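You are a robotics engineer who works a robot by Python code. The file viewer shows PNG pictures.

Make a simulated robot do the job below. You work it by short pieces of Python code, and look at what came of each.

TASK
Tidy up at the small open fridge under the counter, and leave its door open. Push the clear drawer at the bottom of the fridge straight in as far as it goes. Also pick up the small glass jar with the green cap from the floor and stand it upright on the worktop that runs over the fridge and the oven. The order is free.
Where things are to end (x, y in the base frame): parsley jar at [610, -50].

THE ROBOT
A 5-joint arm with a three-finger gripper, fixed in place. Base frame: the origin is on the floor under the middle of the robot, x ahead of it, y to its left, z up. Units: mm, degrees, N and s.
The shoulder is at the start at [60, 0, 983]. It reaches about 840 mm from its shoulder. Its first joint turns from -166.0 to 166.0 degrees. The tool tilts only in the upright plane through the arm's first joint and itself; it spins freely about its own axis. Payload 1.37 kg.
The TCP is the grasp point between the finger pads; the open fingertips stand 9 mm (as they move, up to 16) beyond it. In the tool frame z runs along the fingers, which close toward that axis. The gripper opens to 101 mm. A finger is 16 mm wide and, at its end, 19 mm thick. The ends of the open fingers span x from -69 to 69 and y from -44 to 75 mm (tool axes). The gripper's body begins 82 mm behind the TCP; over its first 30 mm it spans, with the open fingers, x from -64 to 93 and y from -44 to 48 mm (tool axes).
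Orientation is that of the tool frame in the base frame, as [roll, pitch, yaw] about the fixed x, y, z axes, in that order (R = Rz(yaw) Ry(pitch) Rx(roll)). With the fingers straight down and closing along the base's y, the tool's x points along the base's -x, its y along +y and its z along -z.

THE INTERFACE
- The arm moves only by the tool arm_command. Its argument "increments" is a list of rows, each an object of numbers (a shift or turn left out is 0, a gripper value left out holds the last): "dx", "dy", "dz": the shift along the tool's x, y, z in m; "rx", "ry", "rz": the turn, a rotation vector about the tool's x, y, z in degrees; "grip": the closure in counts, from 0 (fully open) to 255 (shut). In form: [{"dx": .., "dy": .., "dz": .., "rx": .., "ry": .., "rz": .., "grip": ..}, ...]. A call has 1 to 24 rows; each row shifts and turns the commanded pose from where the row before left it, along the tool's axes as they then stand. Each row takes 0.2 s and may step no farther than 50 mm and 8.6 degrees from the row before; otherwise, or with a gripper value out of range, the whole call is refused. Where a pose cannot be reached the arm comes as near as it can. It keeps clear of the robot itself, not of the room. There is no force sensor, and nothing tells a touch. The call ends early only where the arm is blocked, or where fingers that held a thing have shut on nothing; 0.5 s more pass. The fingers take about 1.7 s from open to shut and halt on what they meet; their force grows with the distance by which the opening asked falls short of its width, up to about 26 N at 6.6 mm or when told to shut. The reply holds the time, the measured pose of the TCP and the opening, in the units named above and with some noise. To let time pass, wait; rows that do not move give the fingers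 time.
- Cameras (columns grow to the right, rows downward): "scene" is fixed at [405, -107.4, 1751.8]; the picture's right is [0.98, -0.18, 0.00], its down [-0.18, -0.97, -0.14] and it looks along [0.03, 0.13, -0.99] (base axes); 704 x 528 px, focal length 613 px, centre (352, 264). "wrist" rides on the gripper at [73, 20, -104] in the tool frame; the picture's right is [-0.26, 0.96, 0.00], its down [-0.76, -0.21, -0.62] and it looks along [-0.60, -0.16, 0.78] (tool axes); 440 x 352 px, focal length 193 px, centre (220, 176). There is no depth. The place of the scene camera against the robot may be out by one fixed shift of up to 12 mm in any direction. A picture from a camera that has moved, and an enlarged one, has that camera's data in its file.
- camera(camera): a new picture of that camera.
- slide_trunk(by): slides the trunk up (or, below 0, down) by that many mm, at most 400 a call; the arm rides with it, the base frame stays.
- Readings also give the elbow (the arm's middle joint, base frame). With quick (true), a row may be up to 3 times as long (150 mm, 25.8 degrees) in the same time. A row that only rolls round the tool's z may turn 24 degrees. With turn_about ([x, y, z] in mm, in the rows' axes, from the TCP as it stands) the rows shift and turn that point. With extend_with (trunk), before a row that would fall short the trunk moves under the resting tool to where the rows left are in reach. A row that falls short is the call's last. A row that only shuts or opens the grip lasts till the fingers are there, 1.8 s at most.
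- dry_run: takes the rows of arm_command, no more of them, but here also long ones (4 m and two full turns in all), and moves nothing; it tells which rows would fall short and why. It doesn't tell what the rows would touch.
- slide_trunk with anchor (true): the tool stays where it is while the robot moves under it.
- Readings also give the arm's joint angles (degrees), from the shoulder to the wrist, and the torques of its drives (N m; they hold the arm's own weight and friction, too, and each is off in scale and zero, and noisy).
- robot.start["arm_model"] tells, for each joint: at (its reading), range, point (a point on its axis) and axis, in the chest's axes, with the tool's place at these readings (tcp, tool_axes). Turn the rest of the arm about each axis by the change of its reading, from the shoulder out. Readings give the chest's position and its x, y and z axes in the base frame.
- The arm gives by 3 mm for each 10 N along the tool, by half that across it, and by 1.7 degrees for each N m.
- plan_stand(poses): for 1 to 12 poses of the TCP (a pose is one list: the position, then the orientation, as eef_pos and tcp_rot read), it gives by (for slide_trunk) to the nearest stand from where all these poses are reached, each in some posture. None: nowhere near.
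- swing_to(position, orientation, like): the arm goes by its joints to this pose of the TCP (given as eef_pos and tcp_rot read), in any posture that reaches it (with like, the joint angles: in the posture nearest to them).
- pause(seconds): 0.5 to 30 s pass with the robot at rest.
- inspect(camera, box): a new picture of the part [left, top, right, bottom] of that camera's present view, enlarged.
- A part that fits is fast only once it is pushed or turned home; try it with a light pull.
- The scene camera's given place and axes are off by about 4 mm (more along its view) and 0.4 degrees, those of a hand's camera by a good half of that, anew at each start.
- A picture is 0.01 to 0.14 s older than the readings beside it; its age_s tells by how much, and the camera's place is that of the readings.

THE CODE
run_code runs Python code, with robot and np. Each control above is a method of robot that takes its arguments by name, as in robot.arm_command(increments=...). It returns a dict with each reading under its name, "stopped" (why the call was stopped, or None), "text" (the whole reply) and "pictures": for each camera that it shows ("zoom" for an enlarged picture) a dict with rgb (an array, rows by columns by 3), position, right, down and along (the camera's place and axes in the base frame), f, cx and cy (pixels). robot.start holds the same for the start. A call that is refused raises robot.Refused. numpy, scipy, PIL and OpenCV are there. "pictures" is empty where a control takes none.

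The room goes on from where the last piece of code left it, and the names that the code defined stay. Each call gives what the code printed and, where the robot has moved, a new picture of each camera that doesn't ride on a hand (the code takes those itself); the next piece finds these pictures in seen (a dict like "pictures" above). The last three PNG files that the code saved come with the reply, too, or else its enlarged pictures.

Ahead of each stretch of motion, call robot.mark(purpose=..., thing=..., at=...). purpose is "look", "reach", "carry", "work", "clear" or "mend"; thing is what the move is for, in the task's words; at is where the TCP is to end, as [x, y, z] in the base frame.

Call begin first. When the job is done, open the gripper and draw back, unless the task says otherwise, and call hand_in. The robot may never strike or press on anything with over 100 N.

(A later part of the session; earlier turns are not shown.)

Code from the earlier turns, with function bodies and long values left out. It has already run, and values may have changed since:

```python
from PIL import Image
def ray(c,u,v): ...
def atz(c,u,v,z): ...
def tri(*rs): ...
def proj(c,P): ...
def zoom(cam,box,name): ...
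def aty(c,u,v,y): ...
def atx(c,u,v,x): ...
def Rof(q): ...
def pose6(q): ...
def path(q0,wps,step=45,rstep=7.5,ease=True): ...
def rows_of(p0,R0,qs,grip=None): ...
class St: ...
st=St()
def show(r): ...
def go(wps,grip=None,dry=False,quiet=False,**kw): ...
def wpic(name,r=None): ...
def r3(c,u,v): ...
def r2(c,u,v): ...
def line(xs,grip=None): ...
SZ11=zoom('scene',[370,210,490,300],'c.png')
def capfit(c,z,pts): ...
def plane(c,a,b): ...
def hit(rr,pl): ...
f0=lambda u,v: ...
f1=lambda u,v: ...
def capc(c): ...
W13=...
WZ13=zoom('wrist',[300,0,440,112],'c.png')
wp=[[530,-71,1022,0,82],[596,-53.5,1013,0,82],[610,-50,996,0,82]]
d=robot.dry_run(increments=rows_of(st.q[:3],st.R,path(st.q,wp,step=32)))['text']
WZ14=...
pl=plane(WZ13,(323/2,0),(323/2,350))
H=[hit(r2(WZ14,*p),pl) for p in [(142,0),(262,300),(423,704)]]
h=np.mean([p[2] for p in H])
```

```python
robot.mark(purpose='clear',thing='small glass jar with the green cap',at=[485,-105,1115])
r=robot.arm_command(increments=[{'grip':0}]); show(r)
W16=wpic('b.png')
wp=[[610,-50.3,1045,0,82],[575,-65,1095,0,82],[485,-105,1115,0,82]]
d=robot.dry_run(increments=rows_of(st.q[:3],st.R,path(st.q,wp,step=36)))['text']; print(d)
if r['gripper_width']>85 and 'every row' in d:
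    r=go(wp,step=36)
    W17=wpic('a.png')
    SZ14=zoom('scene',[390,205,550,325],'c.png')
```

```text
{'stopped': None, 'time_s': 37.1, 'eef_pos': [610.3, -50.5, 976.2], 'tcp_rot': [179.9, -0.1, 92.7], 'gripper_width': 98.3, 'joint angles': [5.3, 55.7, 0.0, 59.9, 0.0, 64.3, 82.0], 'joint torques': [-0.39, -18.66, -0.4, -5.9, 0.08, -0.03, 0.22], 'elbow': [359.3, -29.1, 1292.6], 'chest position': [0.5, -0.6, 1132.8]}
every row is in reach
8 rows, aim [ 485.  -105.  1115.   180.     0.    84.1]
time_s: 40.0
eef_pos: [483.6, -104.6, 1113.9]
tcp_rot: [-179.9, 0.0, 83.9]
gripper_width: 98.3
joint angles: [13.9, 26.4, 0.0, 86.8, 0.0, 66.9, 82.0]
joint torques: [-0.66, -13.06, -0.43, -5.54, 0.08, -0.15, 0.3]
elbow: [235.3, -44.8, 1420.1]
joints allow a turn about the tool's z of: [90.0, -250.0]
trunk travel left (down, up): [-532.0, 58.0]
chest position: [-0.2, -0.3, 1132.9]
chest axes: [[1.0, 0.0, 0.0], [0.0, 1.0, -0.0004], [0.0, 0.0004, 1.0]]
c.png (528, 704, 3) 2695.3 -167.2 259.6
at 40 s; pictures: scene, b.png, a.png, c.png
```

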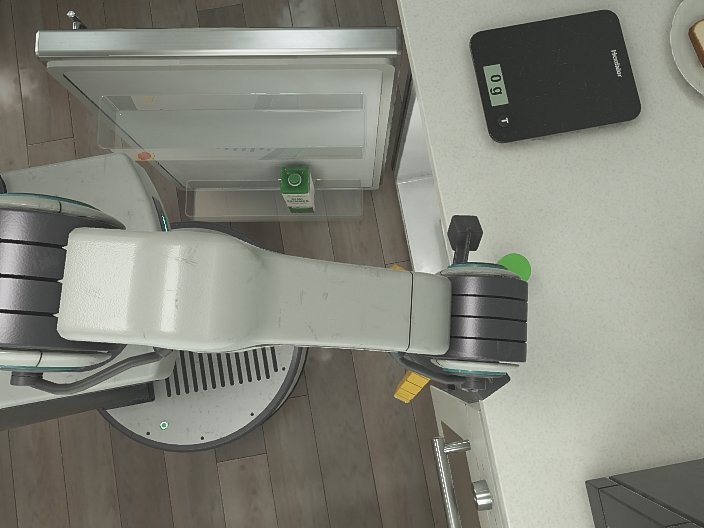

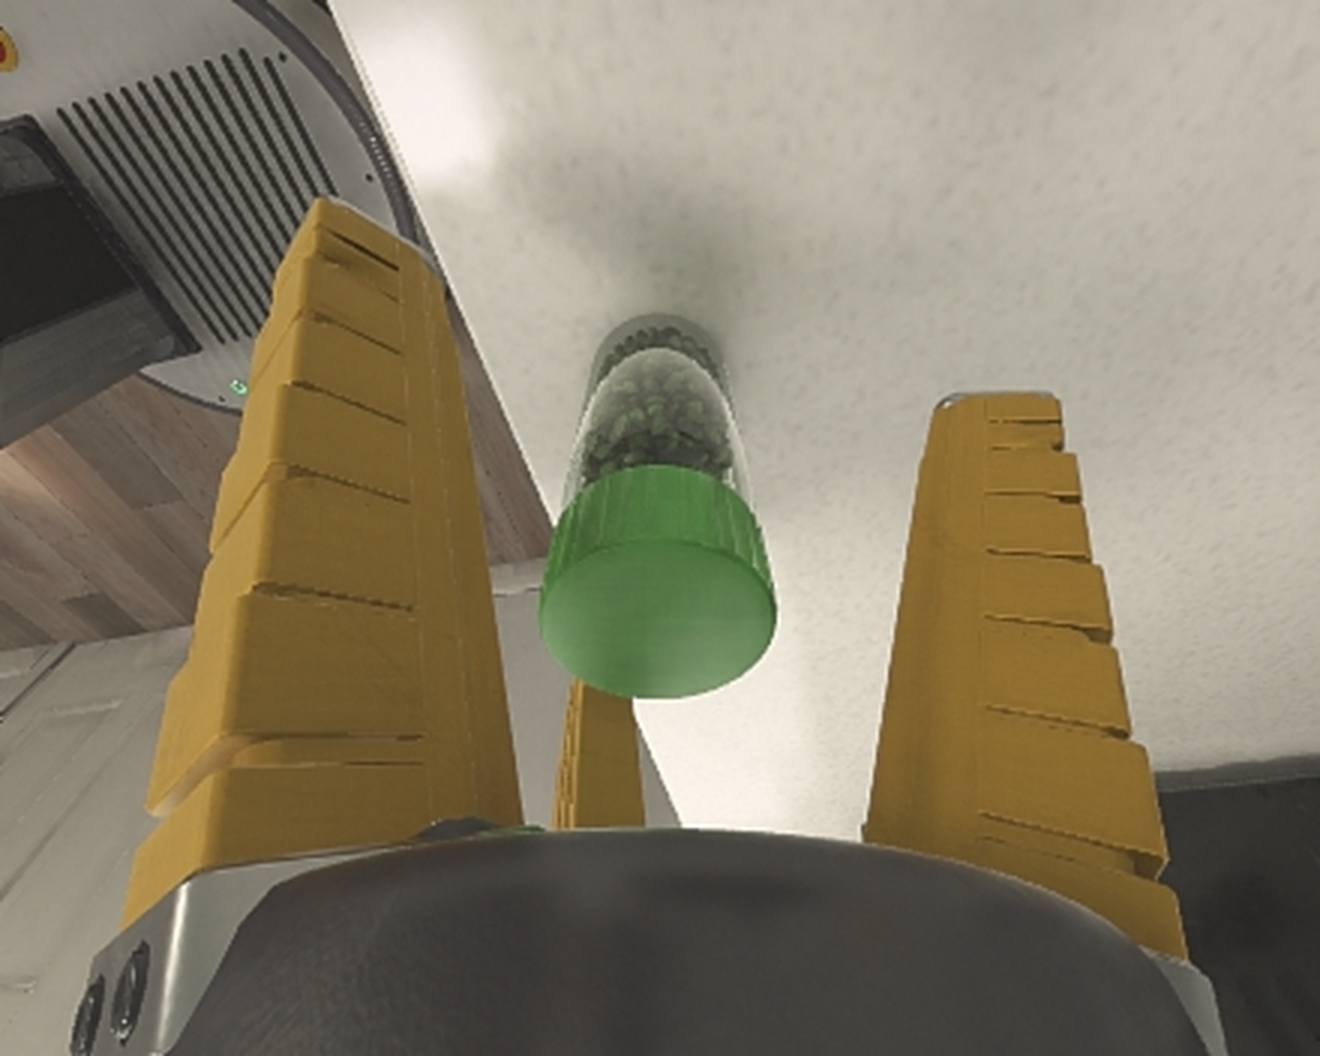

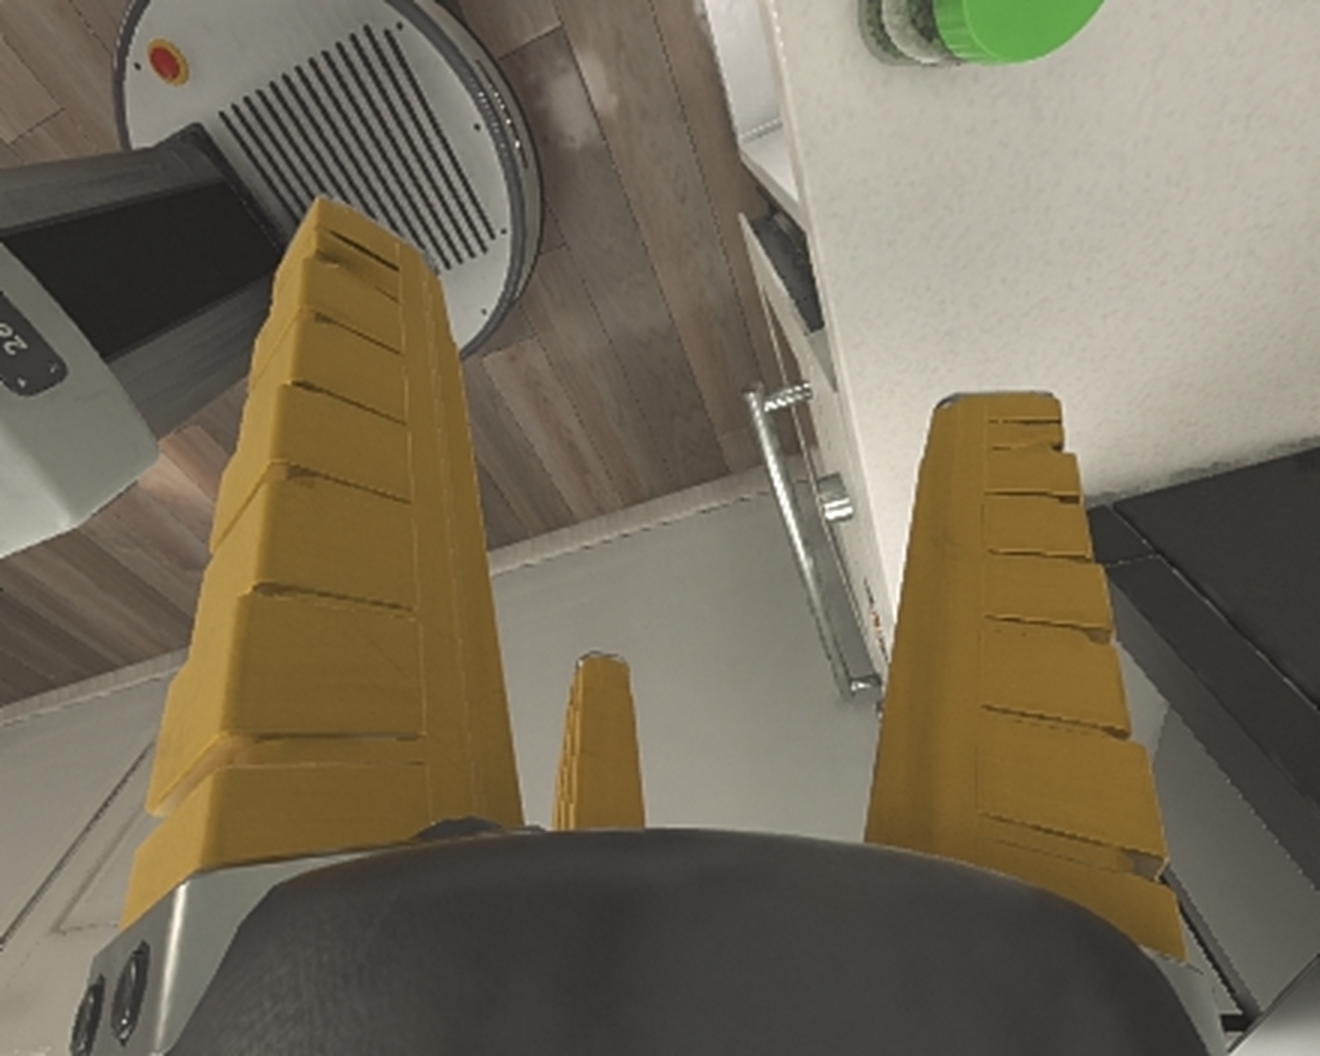

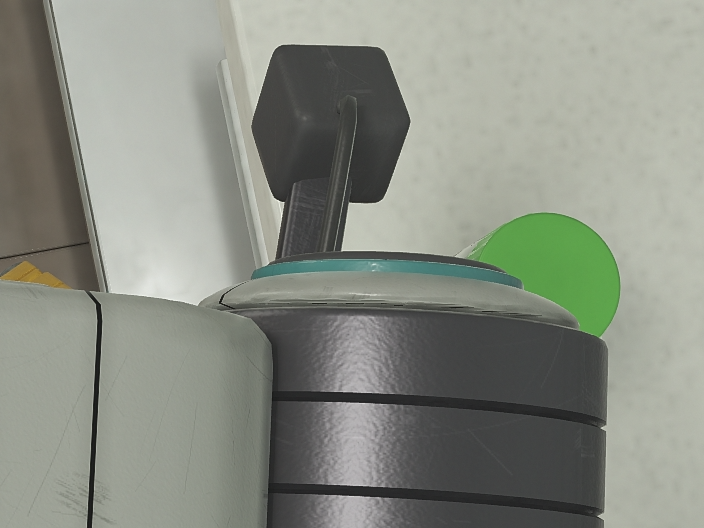

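```python
print('cap wrist',capfit(W17,1014,np.array([(965,0),(972,35),(1012,63),(1060,47),(1103,0)])/3))
print('foot wrist',capfit(W17,913,np.array([(857,0),(862,35),(878,58),(900,66)])/3))
print('cap scene',capfit(SZ14,1014,[(485,245),(547,212),(600,236),(621,287),(603,335)]))
print('handle at stop',atz(SZ11,411,53,197).round(1),'now',atz(SZ14,220,61,197).round(1))
```

```text
cap wrist (array([608.4, -53.5]), 38.2)
foot wrist (array([612. , -50.8]), 46.8)
cap scene (array([616.4, -50.4]), 40.5)
handle at stop [690.2 177.3 197. ] now [690.2 177.7 197. ]
at 40 s; pictures: none, as the robot has not moved
```

Request:
hand_in()

```text
Handed in.
```

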